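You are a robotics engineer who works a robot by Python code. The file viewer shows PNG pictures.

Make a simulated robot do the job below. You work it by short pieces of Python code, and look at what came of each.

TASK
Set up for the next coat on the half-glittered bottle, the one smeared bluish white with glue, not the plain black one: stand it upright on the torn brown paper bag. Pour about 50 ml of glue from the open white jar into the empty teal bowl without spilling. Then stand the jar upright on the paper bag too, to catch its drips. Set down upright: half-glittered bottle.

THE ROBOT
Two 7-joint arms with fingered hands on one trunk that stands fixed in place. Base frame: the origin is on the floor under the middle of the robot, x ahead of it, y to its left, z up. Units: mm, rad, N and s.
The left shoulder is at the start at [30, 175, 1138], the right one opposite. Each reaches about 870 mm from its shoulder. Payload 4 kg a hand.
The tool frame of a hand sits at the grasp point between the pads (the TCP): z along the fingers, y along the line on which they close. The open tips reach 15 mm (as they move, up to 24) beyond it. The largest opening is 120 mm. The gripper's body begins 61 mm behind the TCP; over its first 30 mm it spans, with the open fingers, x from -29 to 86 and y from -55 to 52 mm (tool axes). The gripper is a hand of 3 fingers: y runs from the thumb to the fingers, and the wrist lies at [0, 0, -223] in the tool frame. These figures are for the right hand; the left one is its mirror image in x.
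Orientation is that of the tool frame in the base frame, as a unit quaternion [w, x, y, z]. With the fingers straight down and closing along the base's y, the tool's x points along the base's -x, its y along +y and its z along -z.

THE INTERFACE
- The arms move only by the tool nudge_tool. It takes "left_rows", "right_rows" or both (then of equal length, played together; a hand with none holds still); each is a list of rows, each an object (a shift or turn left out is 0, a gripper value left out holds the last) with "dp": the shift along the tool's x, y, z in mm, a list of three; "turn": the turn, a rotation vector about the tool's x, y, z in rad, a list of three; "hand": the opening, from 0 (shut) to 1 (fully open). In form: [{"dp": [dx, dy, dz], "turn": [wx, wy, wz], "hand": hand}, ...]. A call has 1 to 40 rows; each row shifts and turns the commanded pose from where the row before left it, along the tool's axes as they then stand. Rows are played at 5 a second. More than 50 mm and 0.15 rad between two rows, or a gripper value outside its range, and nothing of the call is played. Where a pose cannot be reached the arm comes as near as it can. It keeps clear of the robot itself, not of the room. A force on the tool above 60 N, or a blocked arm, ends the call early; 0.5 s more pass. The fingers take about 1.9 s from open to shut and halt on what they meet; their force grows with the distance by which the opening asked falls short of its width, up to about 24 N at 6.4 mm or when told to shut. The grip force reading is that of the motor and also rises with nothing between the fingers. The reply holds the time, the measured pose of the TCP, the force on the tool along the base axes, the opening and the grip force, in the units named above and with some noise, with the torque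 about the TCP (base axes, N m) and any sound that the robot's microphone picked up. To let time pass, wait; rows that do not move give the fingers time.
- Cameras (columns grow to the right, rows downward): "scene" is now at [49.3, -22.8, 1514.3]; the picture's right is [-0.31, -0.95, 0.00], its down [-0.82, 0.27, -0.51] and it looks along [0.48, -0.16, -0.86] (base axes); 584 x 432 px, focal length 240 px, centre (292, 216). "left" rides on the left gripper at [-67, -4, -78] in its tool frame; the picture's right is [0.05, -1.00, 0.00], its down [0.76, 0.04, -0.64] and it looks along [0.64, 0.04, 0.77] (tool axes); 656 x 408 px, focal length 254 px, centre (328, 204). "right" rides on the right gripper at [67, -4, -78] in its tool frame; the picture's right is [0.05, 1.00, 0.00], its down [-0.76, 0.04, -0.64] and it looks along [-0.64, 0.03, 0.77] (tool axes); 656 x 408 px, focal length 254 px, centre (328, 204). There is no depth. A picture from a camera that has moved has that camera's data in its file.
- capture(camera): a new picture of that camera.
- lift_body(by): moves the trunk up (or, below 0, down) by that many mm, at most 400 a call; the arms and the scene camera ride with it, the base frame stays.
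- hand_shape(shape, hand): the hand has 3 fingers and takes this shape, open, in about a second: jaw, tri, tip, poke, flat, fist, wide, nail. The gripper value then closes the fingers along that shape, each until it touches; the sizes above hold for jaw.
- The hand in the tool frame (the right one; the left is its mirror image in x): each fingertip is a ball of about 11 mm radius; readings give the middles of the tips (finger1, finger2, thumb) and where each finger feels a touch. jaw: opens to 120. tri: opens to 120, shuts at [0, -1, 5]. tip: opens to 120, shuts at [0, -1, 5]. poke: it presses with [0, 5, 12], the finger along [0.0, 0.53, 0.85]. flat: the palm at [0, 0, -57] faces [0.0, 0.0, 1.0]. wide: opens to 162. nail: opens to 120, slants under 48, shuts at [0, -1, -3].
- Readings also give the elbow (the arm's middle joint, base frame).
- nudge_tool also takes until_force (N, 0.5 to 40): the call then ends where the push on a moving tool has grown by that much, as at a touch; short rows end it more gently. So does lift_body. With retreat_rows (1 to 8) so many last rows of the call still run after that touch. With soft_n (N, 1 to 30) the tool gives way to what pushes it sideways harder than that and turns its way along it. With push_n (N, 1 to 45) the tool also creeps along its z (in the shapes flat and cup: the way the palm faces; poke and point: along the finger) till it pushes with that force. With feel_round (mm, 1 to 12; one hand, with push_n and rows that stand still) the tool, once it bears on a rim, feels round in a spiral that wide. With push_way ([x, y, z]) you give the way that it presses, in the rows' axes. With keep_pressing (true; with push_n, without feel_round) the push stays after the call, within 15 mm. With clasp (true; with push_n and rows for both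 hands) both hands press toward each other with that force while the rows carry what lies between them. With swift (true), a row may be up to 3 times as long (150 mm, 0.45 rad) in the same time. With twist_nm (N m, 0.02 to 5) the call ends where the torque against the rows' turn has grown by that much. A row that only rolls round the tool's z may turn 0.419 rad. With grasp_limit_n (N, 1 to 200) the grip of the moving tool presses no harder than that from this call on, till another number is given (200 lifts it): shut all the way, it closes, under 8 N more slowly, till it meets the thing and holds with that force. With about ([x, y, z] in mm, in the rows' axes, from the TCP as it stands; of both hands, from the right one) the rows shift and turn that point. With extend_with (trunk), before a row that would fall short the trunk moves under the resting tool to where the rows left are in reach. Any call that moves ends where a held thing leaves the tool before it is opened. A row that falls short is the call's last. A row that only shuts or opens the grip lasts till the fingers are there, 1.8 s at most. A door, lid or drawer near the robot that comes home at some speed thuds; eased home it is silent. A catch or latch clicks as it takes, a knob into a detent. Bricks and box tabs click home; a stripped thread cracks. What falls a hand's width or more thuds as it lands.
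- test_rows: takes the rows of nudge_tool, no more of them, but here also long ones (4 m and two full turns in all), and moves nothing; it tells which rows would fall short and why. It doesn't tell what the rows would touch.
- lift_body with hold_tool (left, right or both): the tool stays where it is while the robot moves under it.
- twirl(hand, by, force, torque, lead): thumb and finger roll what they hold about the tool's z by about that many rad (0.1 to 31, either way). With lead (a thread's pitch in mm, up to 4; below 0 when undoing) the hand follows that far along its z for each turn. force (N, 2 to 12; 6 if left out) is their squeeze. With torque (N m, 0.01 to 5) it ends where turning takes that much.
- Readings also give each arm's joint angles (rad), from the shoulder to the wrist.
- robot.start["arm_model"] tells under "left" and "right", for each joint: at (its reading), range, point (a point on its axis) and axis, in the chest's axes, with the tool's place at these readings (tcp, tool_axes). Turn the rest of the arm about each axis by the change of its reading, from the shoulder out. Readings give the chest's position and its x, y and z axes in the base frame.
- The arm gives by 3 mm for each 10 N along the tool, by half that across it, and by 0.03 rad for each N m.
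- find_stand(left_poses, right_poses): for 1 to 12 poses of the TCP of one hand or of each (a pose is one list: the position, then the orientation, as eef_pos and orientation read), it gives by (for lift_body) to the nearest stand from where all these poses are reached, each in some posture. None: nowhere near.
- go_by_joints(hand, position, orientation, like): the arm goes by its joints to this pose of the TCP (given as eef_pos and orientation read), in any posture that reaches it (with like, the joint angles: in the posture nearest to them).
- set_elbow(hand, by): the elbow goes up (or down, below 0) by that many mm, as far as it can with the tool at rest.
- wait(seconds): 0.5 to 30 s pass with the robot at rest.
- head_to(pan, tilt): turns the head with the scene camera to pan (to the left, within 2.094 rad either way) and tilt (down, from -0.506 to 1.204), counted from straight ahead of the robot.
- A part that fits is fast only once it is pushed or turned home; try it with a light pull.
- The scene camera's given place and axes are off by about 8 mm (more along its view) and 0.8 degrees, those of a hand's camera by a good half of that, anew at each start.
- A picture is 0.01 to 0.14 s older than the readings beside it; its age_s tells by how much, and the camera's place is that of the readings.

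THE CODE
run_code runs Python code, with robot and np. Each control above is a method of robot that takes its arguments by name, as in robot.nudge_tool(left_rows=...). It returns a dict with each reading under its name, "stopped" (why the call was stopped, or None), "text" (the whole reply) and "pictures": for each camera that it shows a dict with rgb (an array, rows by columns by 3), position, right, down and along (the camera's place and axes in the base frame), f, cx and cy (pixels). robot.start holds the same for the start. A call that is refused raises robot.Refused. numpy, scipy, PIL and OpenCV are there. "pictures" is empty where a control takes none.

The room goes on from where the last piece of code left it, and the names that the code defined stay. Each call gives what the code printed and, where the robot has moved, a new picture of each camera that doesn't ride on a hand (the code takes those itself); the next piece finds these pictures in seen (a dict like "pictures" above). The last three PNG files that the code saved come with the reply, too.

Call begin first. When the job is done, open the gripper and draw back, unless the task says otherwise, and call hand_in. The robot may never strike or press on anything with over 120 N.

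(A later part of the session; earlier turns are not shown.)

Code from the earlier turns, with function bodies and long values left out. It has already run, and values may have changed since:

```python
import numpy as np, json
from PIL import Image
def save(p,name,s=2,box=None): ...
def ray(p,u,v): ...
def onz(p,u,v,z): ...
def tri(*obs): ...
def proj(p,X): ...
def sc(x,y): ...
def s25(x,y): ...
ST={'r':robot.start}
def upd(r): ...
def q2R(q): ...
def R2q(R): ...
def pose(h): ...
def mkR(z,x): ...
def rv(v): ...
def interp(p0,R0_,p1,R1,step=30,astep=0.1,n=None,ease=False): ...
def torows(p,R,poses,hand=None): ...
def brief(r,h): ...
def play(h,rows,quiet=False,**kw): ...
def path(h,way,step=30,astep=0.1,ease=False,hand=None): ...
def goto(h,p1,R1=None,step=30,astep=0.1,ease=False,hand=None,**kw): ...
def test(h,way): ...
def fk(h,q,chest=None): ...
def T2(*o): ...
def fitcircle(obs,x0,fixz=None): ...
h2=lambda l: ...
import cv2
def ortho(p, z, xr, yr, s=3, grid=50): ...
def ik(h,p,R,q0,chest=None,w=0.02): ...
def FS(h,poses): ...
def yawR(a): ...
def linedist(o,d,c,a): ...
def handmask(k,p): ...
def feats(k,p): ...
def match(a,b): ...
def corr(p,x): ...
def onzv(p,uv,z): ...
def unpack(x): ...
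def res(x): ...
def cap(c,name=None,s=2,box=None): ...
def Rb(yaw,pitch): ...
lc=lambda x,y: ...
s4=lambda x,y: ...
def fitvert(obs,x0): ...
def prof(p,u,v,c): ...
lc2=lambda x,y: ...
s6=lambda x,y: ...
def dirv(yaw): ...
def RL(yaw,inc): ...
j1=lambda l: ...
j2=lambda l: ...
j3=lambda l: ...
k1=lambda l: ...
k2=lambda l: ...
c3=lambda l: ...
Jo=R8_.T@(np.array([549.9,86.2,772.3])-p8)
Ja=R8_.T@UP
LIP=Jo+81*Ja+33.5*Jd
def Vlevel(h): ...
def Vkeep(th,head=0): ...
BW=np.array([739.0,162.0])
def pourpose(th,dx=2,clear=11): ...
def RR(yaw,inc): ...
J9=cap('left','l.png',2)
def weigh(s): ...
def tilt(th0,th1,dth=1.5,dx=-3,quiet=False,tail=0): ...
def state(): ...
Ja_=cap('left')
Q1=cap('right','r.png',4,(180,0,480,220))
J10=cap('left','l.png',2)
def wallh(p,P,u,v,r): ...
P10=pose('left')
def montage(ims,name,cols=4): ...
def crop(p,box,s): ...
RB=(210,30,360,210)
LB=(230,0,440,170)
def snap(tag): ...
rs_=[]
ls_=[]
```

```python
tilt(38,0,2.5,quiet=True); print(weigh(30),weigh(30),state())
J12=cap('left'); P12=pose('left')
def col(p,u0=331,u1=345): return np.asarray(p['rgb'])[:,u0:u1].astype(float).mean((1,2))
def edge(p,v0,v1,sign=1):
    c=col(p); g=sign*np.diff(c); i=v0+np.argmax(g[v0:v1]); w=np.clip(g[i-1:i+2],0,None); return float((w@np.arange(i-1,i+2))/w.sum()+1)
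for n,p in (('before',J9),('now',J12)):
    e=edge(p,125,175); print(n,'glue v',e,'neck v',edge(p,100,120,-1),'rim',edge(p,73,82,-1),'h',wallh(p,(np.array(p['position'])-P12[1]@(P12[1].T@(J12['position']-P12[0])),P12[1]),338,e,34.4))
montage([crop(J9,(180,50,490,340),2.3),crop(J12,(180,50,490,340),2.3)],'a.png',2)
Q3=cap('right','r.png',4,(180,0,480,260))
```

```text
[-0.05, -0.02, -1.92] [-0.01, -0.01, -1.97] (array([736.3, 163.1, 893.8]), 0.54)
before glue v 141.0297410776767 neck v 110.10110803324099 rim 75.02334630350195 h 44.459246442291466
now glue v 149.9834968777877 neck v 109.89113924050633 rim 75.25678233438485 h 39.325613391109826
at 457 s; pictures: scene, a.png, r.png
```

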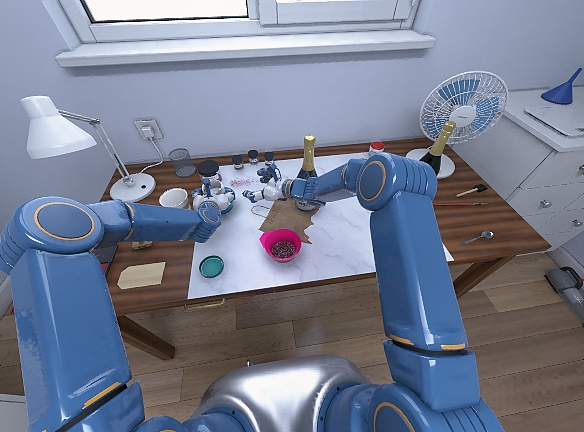

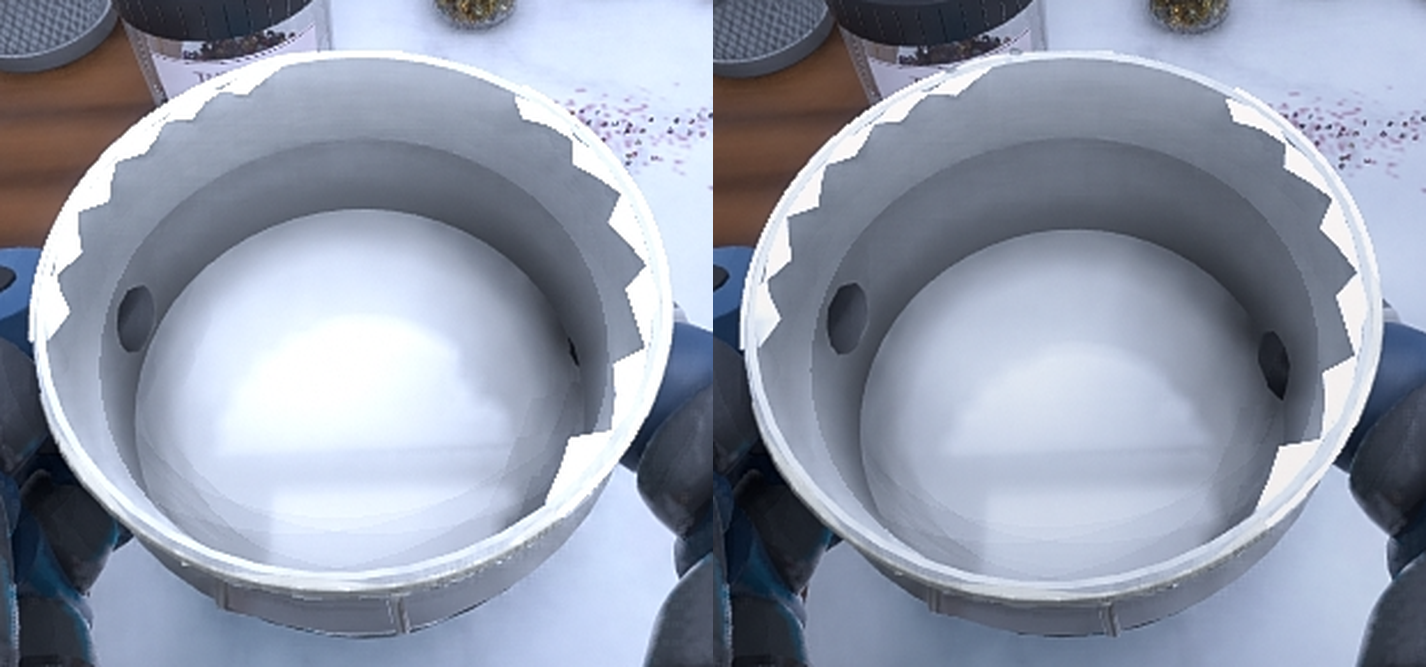

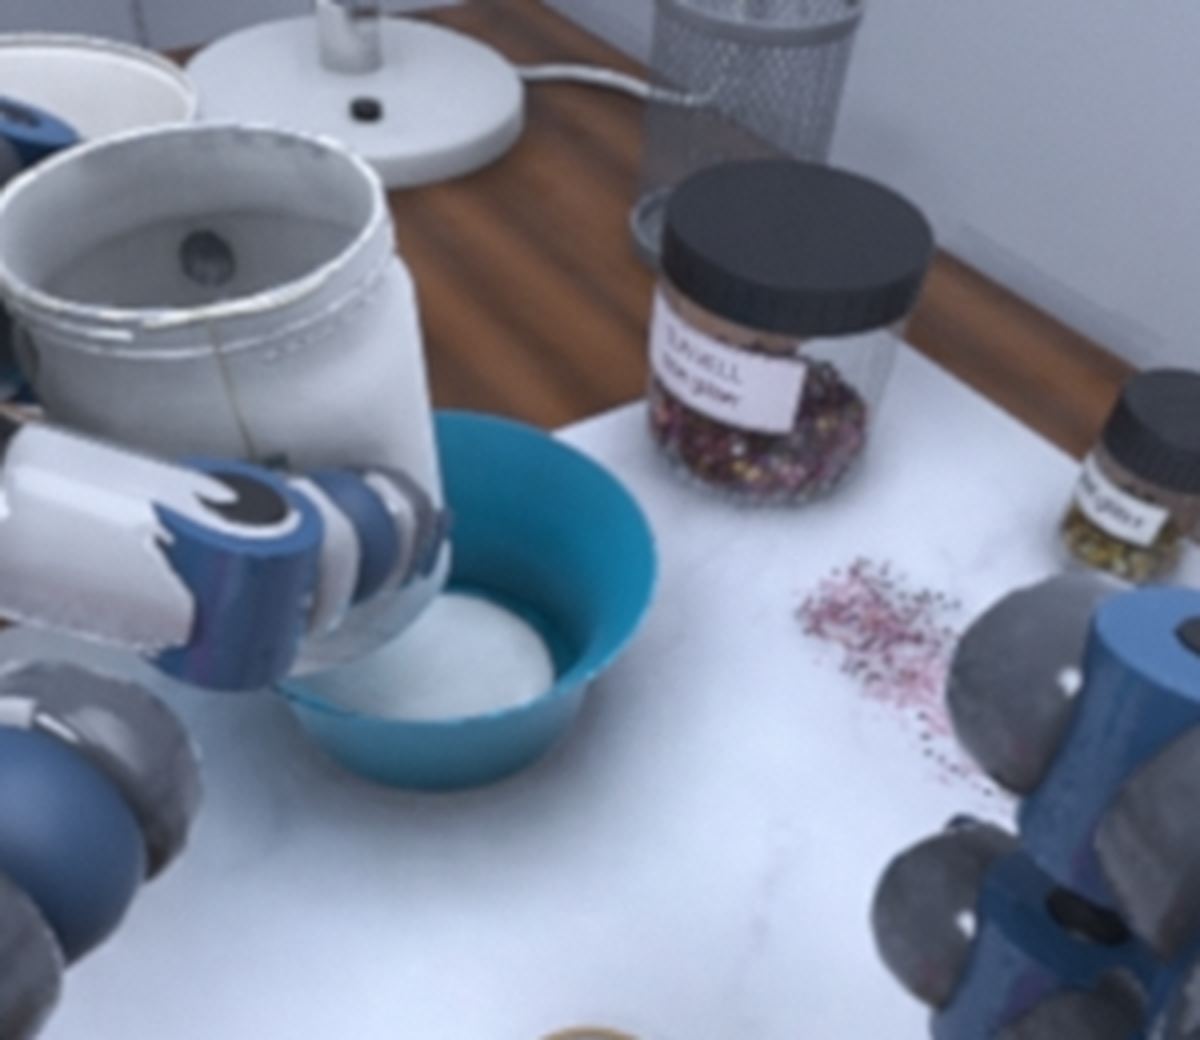

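```python
def measure():
    w=[weigh(30)[2] for _ in range(2)]
    p=cap('left'); P=pose('left'); e=edge(p,125,185)
    h=wallh(p,P,338,e,34.4)
    print('w',w,'dW',np.mean(w)+2.192,'glue v',e,'neck',edge(p,100,120,-1),'h',h,'ml by level',(44.46-h)*np.pi*34.4**2/1000,state(),ST['r']['left_orientation'])
    return p
rs_=[];ls_=[]
tilt(0,54,2.2,quiet=True)
tilt(54,59,0.6,quiet=True); snap('59')
tilt(59,62,0.4,quiet=True); snap('62')
for i in range(4):
    weigh(1.2); snap('62')
brief(ST['r'],'left')
tilt(62,50,1.5,quiet=True); snap('50'); weigh(3)
tilt(50,38,2,quiet=True); snap('38')
tilt(38,0,2.5,quiet=True)
J13=measure()
montage(rs_,'r.png'); montage(ls_,'l.png'); Q4=cap('right','a.png',4,(180,0,480,260))
```

```text
59 465.1 (array([735.7, 163.8, 856.9]), 58.38)
62 468.2 (array([735.3, 163.9, 852.1]), 61.71)
62 470.7 (array([735.3, 163.9, 852.5]), 61.58)
62 473.1 (array([735.3, 163.9, 852.5]), 61.58)
62 475.6 (array([735.3, 163.9, 852.5]), 61.58)
62 478.1 (array([735.3, 163.9, 852.5]), 61.58)
t=478.1 stop=None pos=[683.9, 163.8, 863.8] q=[0.055, 0.0, 0.998, 0.002] F=[-0.2, 0.4, -1.2] T=[0.02, 0.0, 0.01] open=63.0 gf=14.8 j=[0.072, 1.232, 0.387, 0.632, 2.381, -1.285, -1.326] el=[352.2, 214.6, 1114.1] chest=1043.1
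50 481.3 (array([736.1, 162.9, 866.9]), 49.83)
38 486.8 (array([734.8, 163.5, 877.5]), 37.52)
w [-1.74, -1.68] dW 0.4820000000000002 glue v 158.51965993623807 neck 110.42978322337417 h 34.575145542776106 ml by level 36.74828171609623 (array([736.1, 163.2, 895.1]), 0.54) [0.562, -0.002, 0.827, 0.001]
at 550 s; pictures: scene, r.png, l.png, a.png
```

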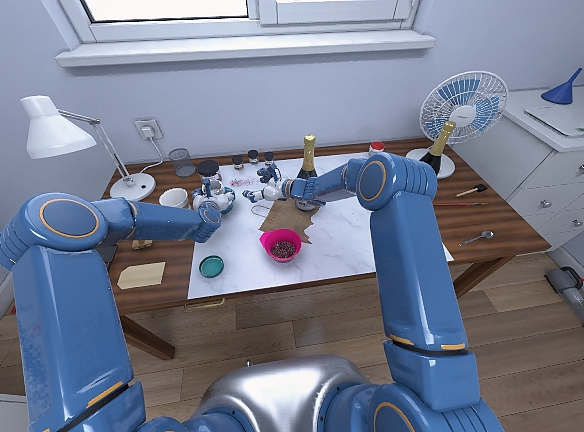

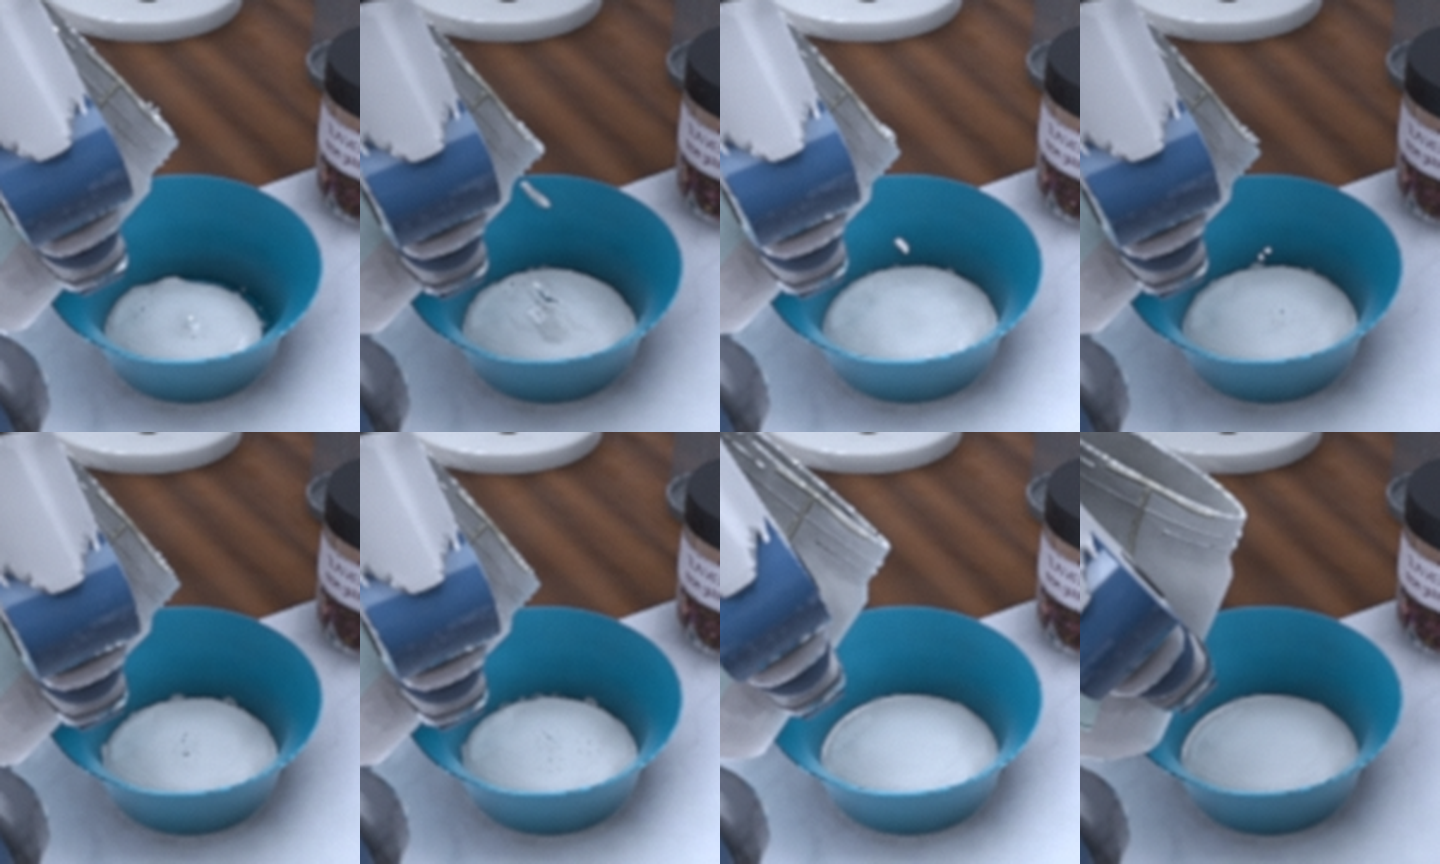

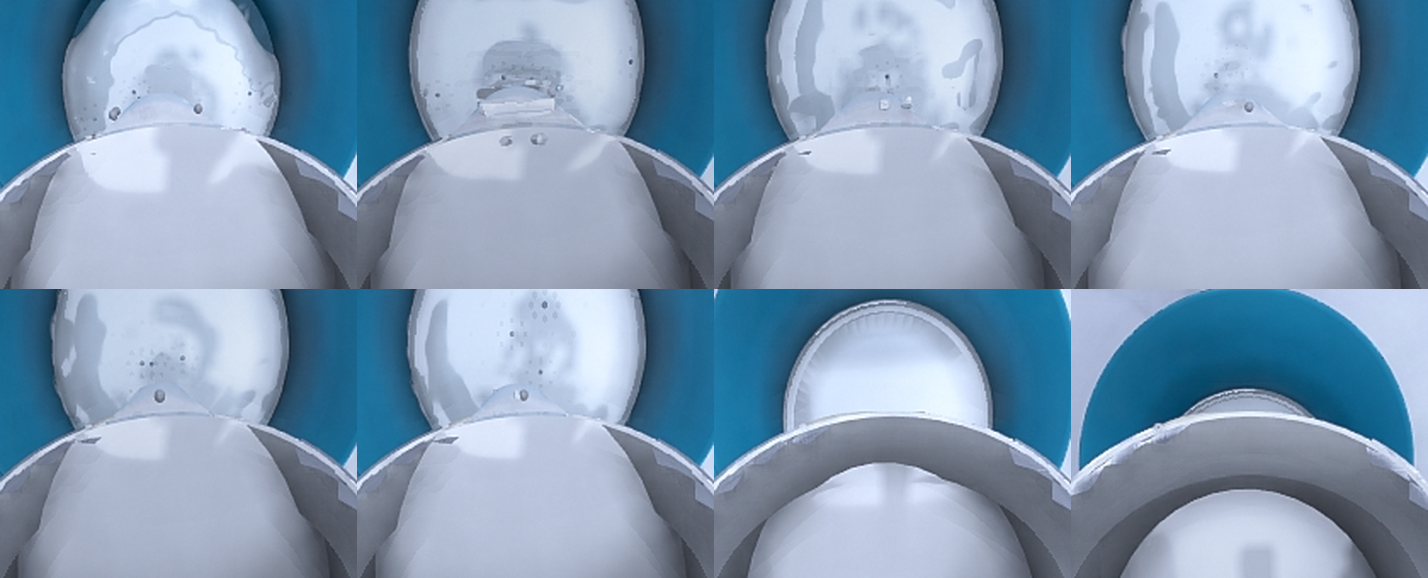

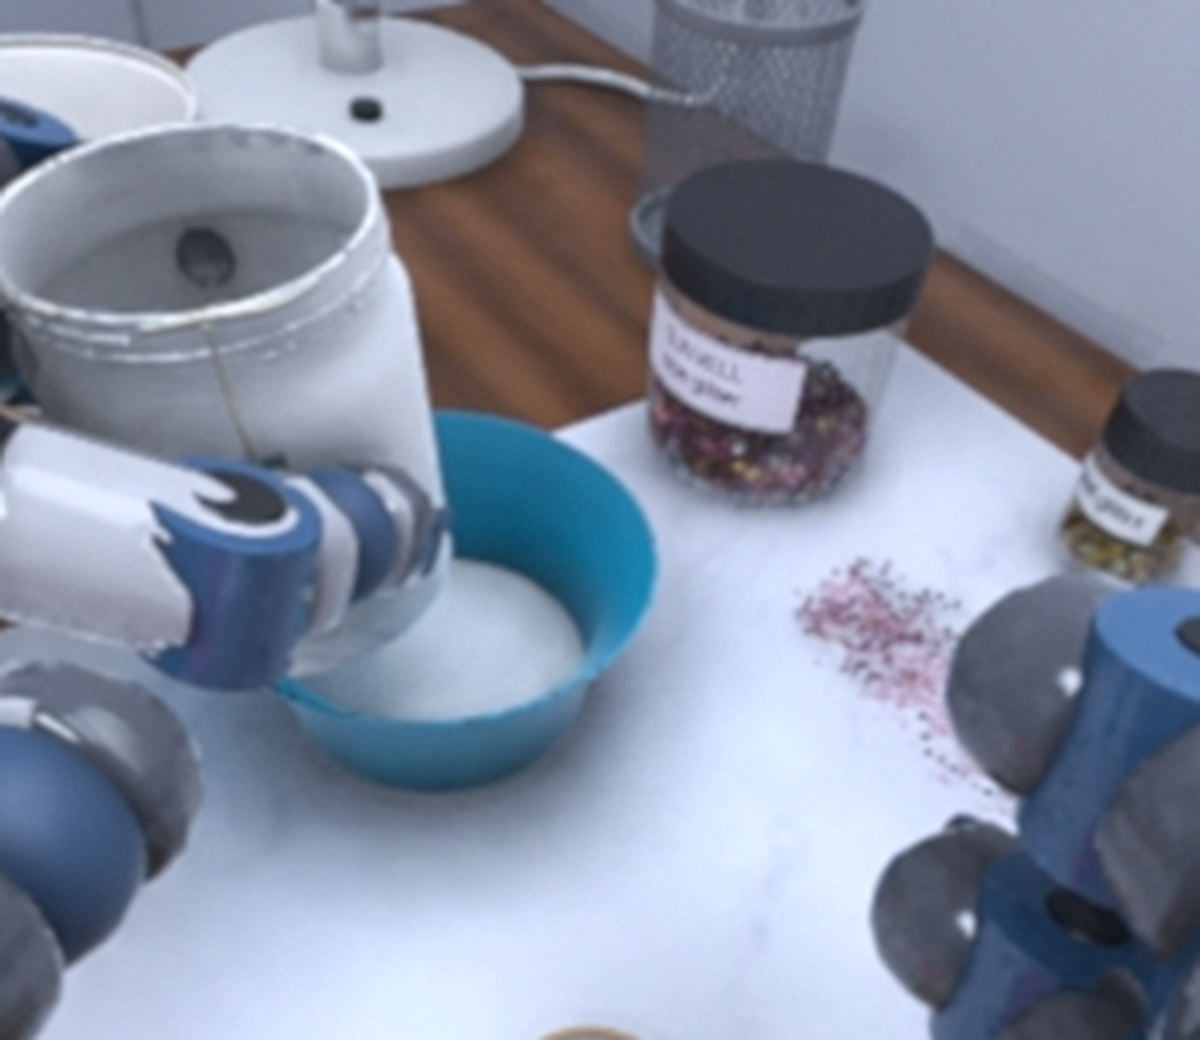

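```python
P13=pose('left')
def level(p,e):
    # world-frame depth of the glue surface under the camera, wall distance from the camera taken from the rim fit
    o,d=ray(p,338,e); return d[2]/np.hypot(d[0],d[1])
def jarfit(p):
    im=np.asarray(p['rgb']).astype(float).mean(2); return im
for n,p,e in (('J9',J9,141.03),('J12',J12,149.98),('J13',J13,158.52)):
    h=wallh(J13,P13,338,e,34.4); pitch=np.degrees(np.arcsin(-p['along'][2]))
    print(n,'h wall',round(h,2),'cam pitch',round(pitch,2),'h centre',round(h-34.4*np.radians(pitch-61.3),2))
W=[weigh(30)[2] for _ in range(4)]; print(W)
def redge(p,u0,u1,v0,v1):
    c=np.asarray(p['rgb'])[:,u0:u1,0].astype(float).mean(1); g=np.diff(c); i=v0+np.argmax(g[v0:v1]); w=np.clip(g[i-2:i+3],0,None); return float((w@np.arange(i-2,i+3))/w.sum()+1)
montage([crop(J9,(180,50,490,340),2.3),crop(J13,(180,50,490,340),2.3)],'a.png',2)
montage([crop(Q1,(240,110,350,210),6),crop(Q4,(240,110,350,210),6)],'b.png',2)
```

```text
J9 h wall 46.48 cam pitch 61.5 h centre 46.37
J12 h wall 40.66 cam pitch 61.23 h centre 40.71
J13 h wall 34.57 cam pitch 61.08 h centre 34.71
[-1.71, -1.74, -1.67, -1.65]
at 670 s; pictures: scene, a.png, b.png
```

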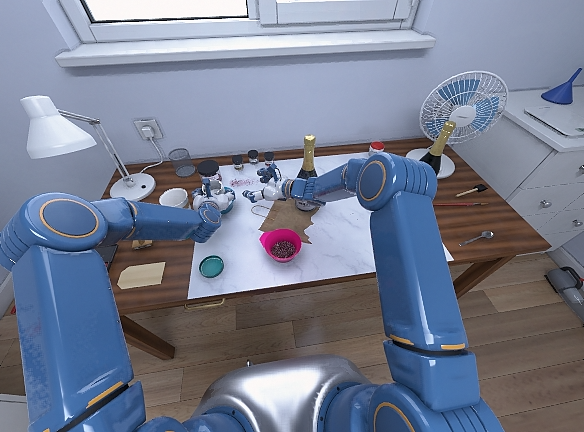

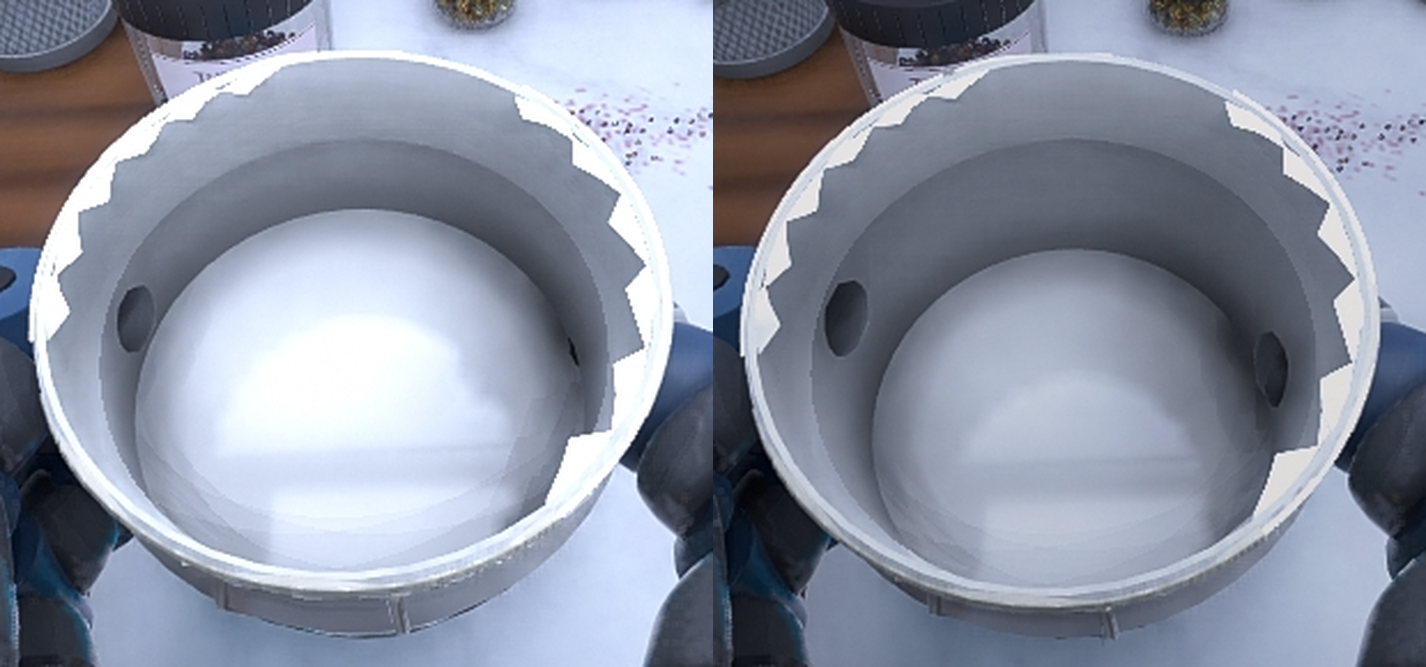

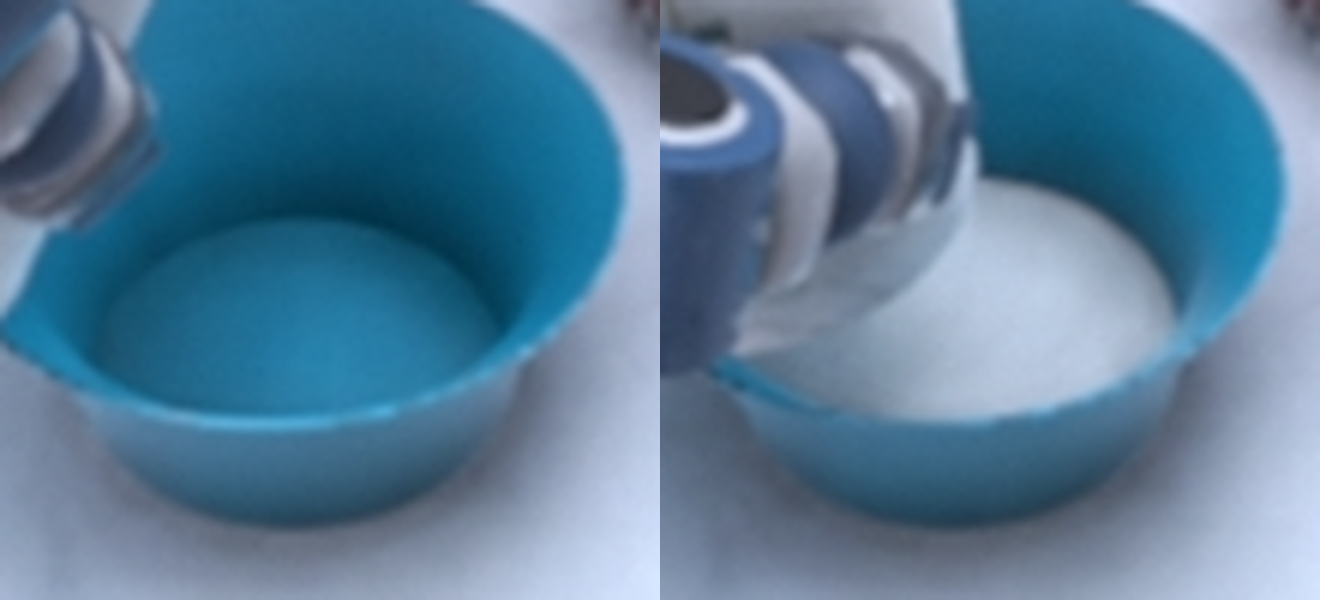

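```python
tilt(0,50,2.5,quiet=True); weigh(2)
J14=cap('left'); Q5=cap('right')
from scipy.ndimage import map_coordinates
def ring(p,c,z,r0,r1,angs,ch=0,sign=-1):
    im=np.asarray(p['rgb'])[...,ch].astype(float); out=[]
    rr=np.linspace(r0,r1,120)
    for a in angs:
        X=np.c_[c[0]+rr*np.cos(np.radians(a)),c[1]+rr*np.sin(np.radians(a)),np.full(120,z)]
        uv=proj(p,X); val=map_coordinates(im,[uv[:,1]-0.5,uv[:,0]-0.5],order=1,mode='nearest')
        g=np.convolve(sign*np.gradient(val),np.hanning(15),'same'); g[:8]=0;g[-8:]=0; out.append(tuple(uv[g.argmax()]))
    return out
pl=ring(J14,BW,762,34,52,range(-50,51,10)); pr=ring(Q5,BW,762,34,52,range(-20,121,10))
print('pool',fitcircle([(J14,pl),(Q5,pr)],[739,162,762,42]))
for z in (758,760,762,764):
    print(z,np.mean([np.linalg.norm(onz(J14,u,v,z)[:2]-BW) for u,v in pl]).round(2),np.mean([np.linalg.norm(onz(Q5,u,v,z)[:2]-BW) for u,v in pr]).round(2))
pf=ring(Q1,BW,753,34,46,range(20,121,10),ch=1)
print('floor by right cam',np.round([np.linalg.norm(onz(Q1,u,v,753)[:2]-BW) for u,v in pf],1))
def mark(p,pts,box,s):
    im=np.array(crop(p,box,s))
    for u,v in pts: cv2.circle(im,(int((u-box[0])*s),int((v-box[1])*s)),2,(255,0,0),-1)
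    return Image.fromarray(im)
montage([mark(Q5,pr,(230,110,370,210),5),mark(J14,pl,(265,0,405,100),5),mark(Q1,pf,(230,110,370,210),5)],'a.png',2)
```

```text
pool (array([737.78, 161.49, 765.44,  42.04]), np.float64(0.5534400117112384))
758 43.12 47.79
760 42.56 45.96
762 41.99 44.17
764 41.43 42.42
floor by right cam [40.8 41.3 41.6 42.2 41.3 41.9 42.4 41.6 42.  42.  42. ]
at 677 s; pictures: scene, a.png
```

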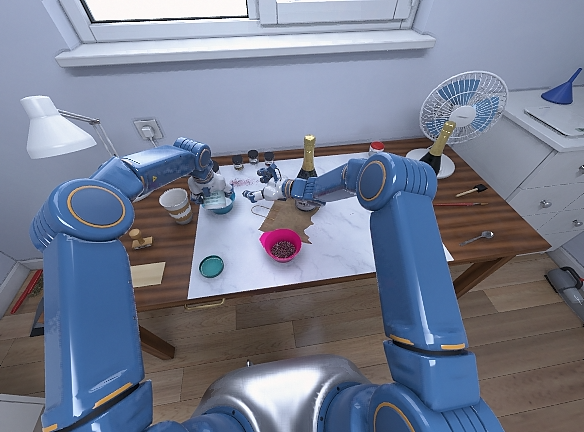

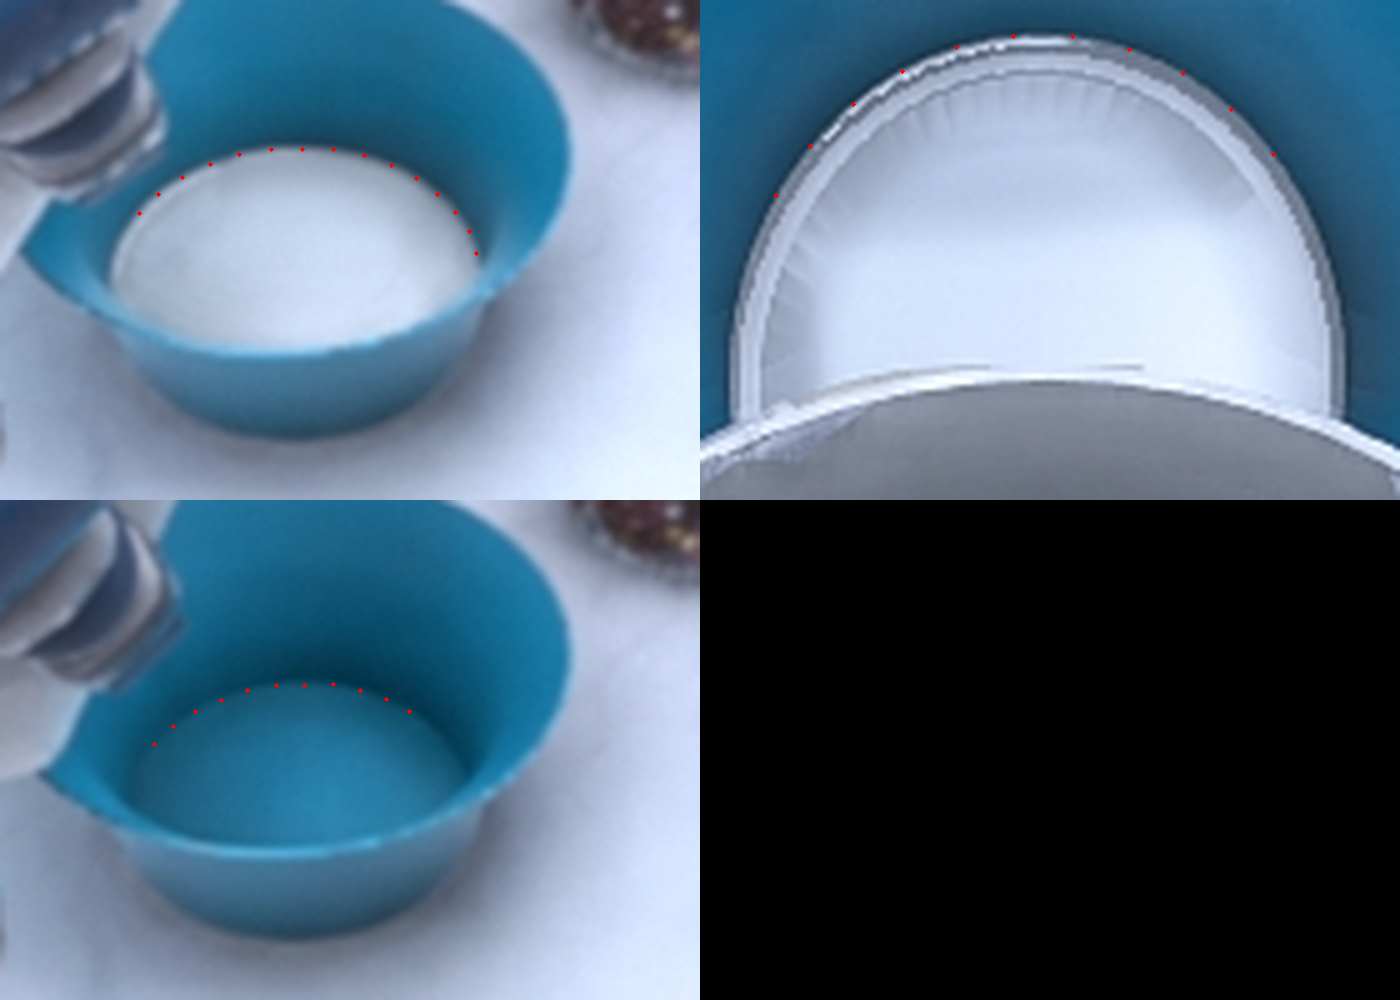

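```python
print(state()); test('left',[pourpose(t) for t in (55,60,63,64)])
rs_=[];ls_=[]
tilt(50,60,1.0,quiet=True); snap('60')
tilt(60,62.8,0.35,quiet=True); snap('62.8')
for i in range(4):
    weigh(1.2); snap('62.8')
tilt(62.8,50,1.5,quiet=True); weigh(6); snap('50'); J15=cap('left'); Q6=cap('right')
tilt(50,38,2,quiet=True); weigh(3); snap('38')
tilt(38,0,2.5,quiet=True)
W2=[weigh(30)[2] for _ in range(5)]; print(W2,np.mean(W2)+2.192)
J16=cap('left'); P16=pose('left'); e=edge(J16,125,185); h=wallh(J13,P13,338,e,34.4); pitch=np.degrees(np.arcsin(-J16['along'][2])); hc=h-34.4*np.radians(pitch-61.3)
print(e,edge(J16,100,120,-1),hc,(46.37-hc)*np.pi*34.6**2/1000)
pl=ring(J15,BW,762,34,52,range(-50,51,10)); pr=ring(Q6,BW,762,34,52,range(-20,121,10))
for z in (762,764,766):
    print(z,np.mean([np.linalg.norm(onz(J15,u,v,z)[:2]-BW) for u,v in pl]).round(2),np.mean([np.linalg.norm(onz(Q6,u,v,z)[:2]-BW) for u,v in pr]).round(2))
montage(rs_,'r.png'); montage(ls_,'l.png'); Q7=cap('right','a.png',2)
```

```text
(array([735.9, 163.4, 866.1]), 49.71)
4 every row is in reach
left fingertips at the last pose, as now bent (base frame): [[706.0, 203.0, 861.0], [676.0, 204.0, 859.0], [690.0, 118.0, 862.0]]
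60 679.2 (array([736.7, 163.5, 853.3]), 59.63)
62.8 681.0 (array([736.7, 163.9, 851.7]), 62.39)
62.8 683.5 (array([736.7, 163.8, 851.6]), 62.39)
62.8 685.9 (array([736.7, 163.9, 851.6]), 62.39)
62.8 688.4 (array([736.7, 163.8, 851.6]), 62.39)
62.8 690.9 (array([736.7, 163.9, 851.6]), 62.39)
50 700.5 (array([735.7, 162.6, 867.7]), 49.83)
38 707.6 (array([736.9, 162.3, 878.4]), 37.77)
[-1.67, -1.64, -1.67, -1.67, -1.67] 0.528
158.62355769230768 110.30462863293863 34.40944519450465 44.9835157890109
762 42.48 44.52
764 41.92 42.76
766 41.36 41.04
at 861 s; pictures: scene, r.png, l.png, a.png
```

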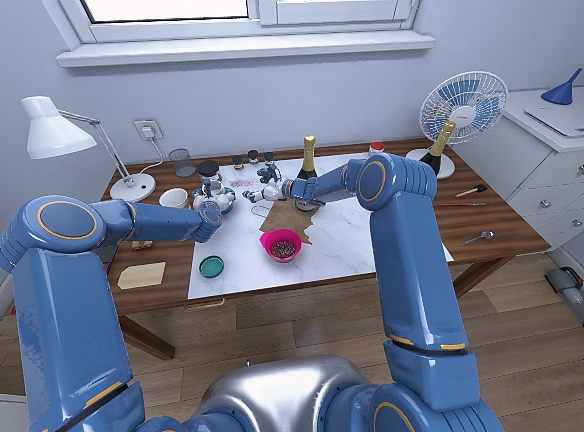

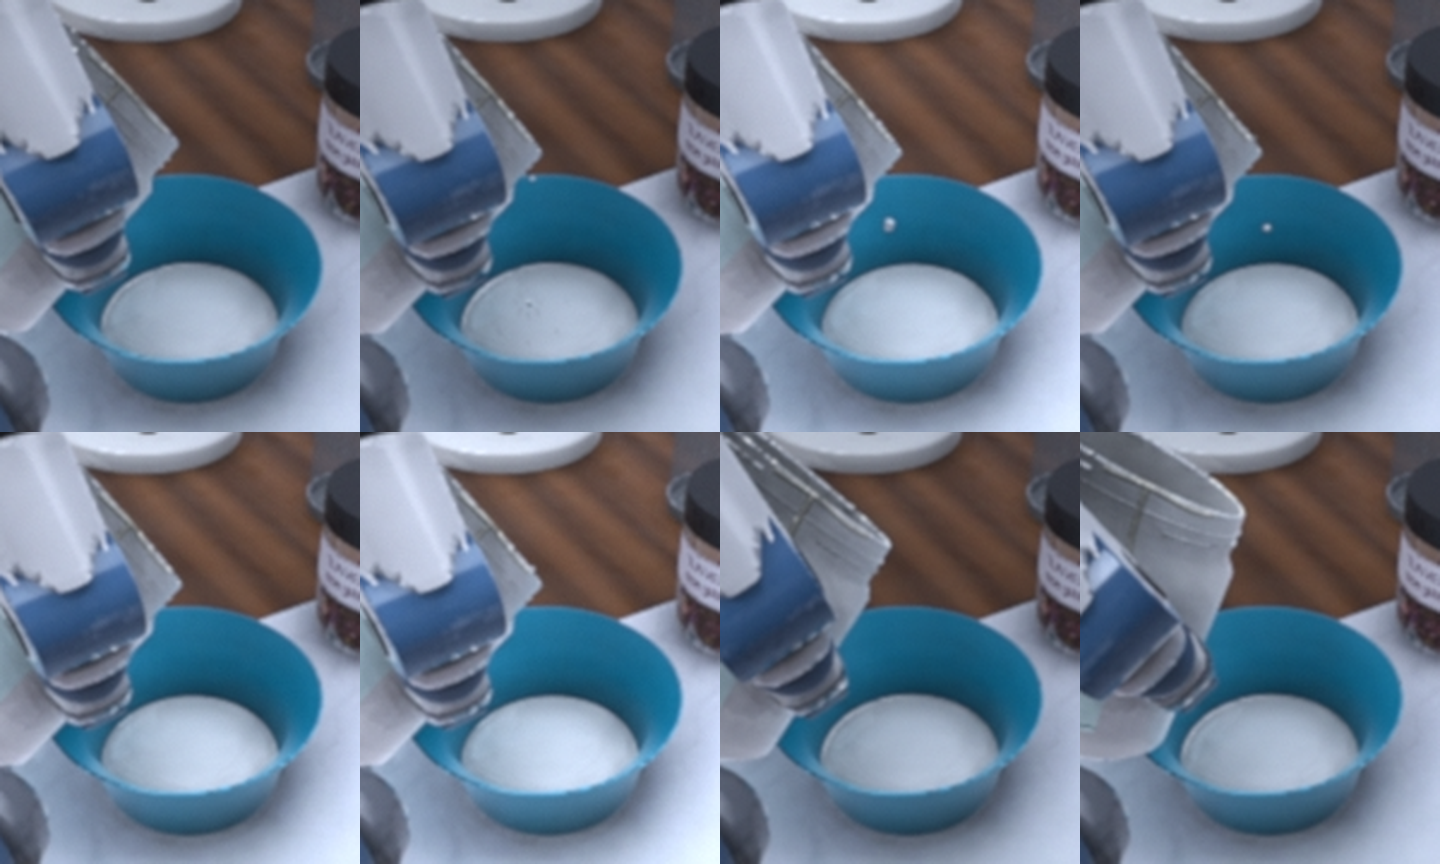

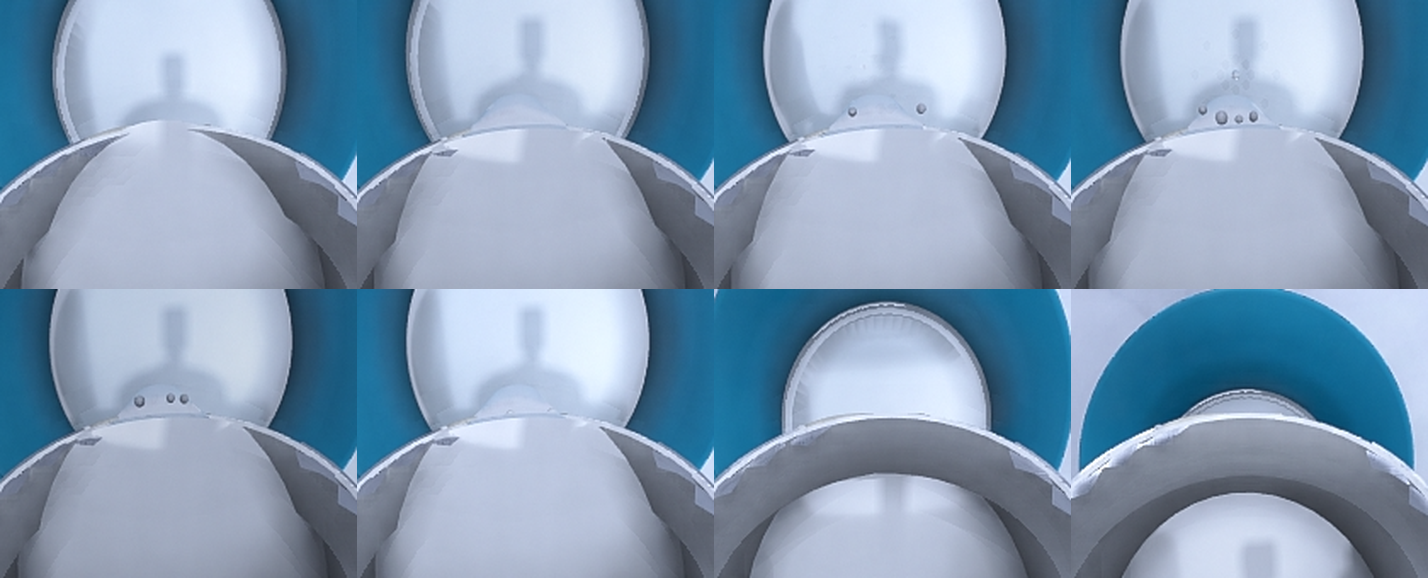

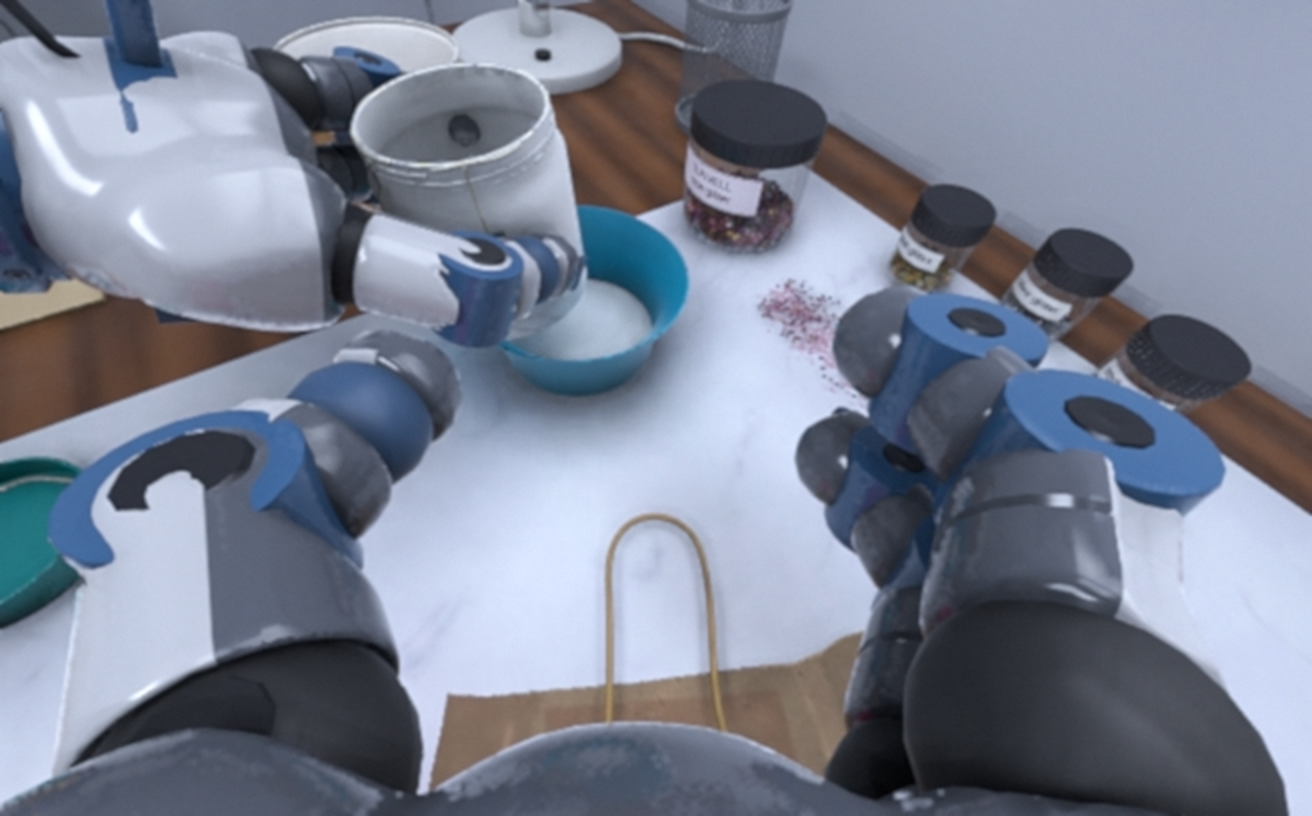

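```python
rs_=[];ls_=[]
tilt(0,54,2.5,quiet=True)
tilt(54,61,1.0,quiet=True); snap('61')
tilt(61,63.8,0.35,quiet=True); snap('63.8')
for i in range(4):
    weigh(1.2); snap('63.8')
tilt(63.8,50,1.5,quiet=True); weigh(6); snap('50'); J17=cap('left'); Q8=cap('right')
tilt(50,38,2,quiet=True); weigh(3); snap('38')
tilt(38,0,2.5,quiet=True)
W3=[weigh(30)[2] for _ in range(4)]; print(W3,np.mean(W3)+2.192)
J18=cap('left'); P18=pose('left'); e=edge(J18,125,185); h=wallh(J13,P13,338,e,34.4); pitch=np.degrees(np.arcsin(-J18['along'][2])); hc=h-34.4*np.radians(pitch-61.3)
print(e,edge(J18,100,120,-1),hc,(46.37-hc)*np.pi*34.6**2/1000)
pl=ring(J17,BW,762,34,52,range(-50,51,10)); pr=ring(Q8,BW,762,34,52,range(-20,121,10))
for z in (762,764,766):
    print(z,np.mean([np.linalg.norm(onz(J17,u,v,z)[:2]-BW) for u,v in pl]).round(2),np.mean([np.linalg.norm(onz(Q8,u,v,z)[:2]-BW) for u,v in pr]).round(2))
montage(rs_,'r.png'); save(J18,'l.png',3,(160,40,490,350)); Q9=cap('right','a.png',5,(150,10,350,210))
```

```text
61 867.6 (array([735.8, 165.2, 854.5]), 60.44)
63.8 869.4 (array([737.1, 162.9, 851.3]), 63.19)
63.8 870.6 (array([736.8, 163. , 851.4]), 63.19)
63.8 871.8 (array([736.8, 163. , 851.4]), 63.19)
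63.8 873.0 (array([736.8, 163. , 851.4]), 63.19)
63.8 874.2 (array([736.8, 163. , 851.4]), 63.19)
50 882.4 (array([736.7, 163.7, 866.1]), 49.7)
38 887.0 (array([736.1, 163.8, 878.7]), 37.62)
[-1.69, -1.68, -1.67, -1.65] 0.5195000000000003
158.5912011863569 111.0 34.49281681590326 44.669956032918584
762 41.57 44.67
764 41.02 42.91
766 40.46 41.19
at 1010 s; pictures: scene, r.png, l.png, a.png
```

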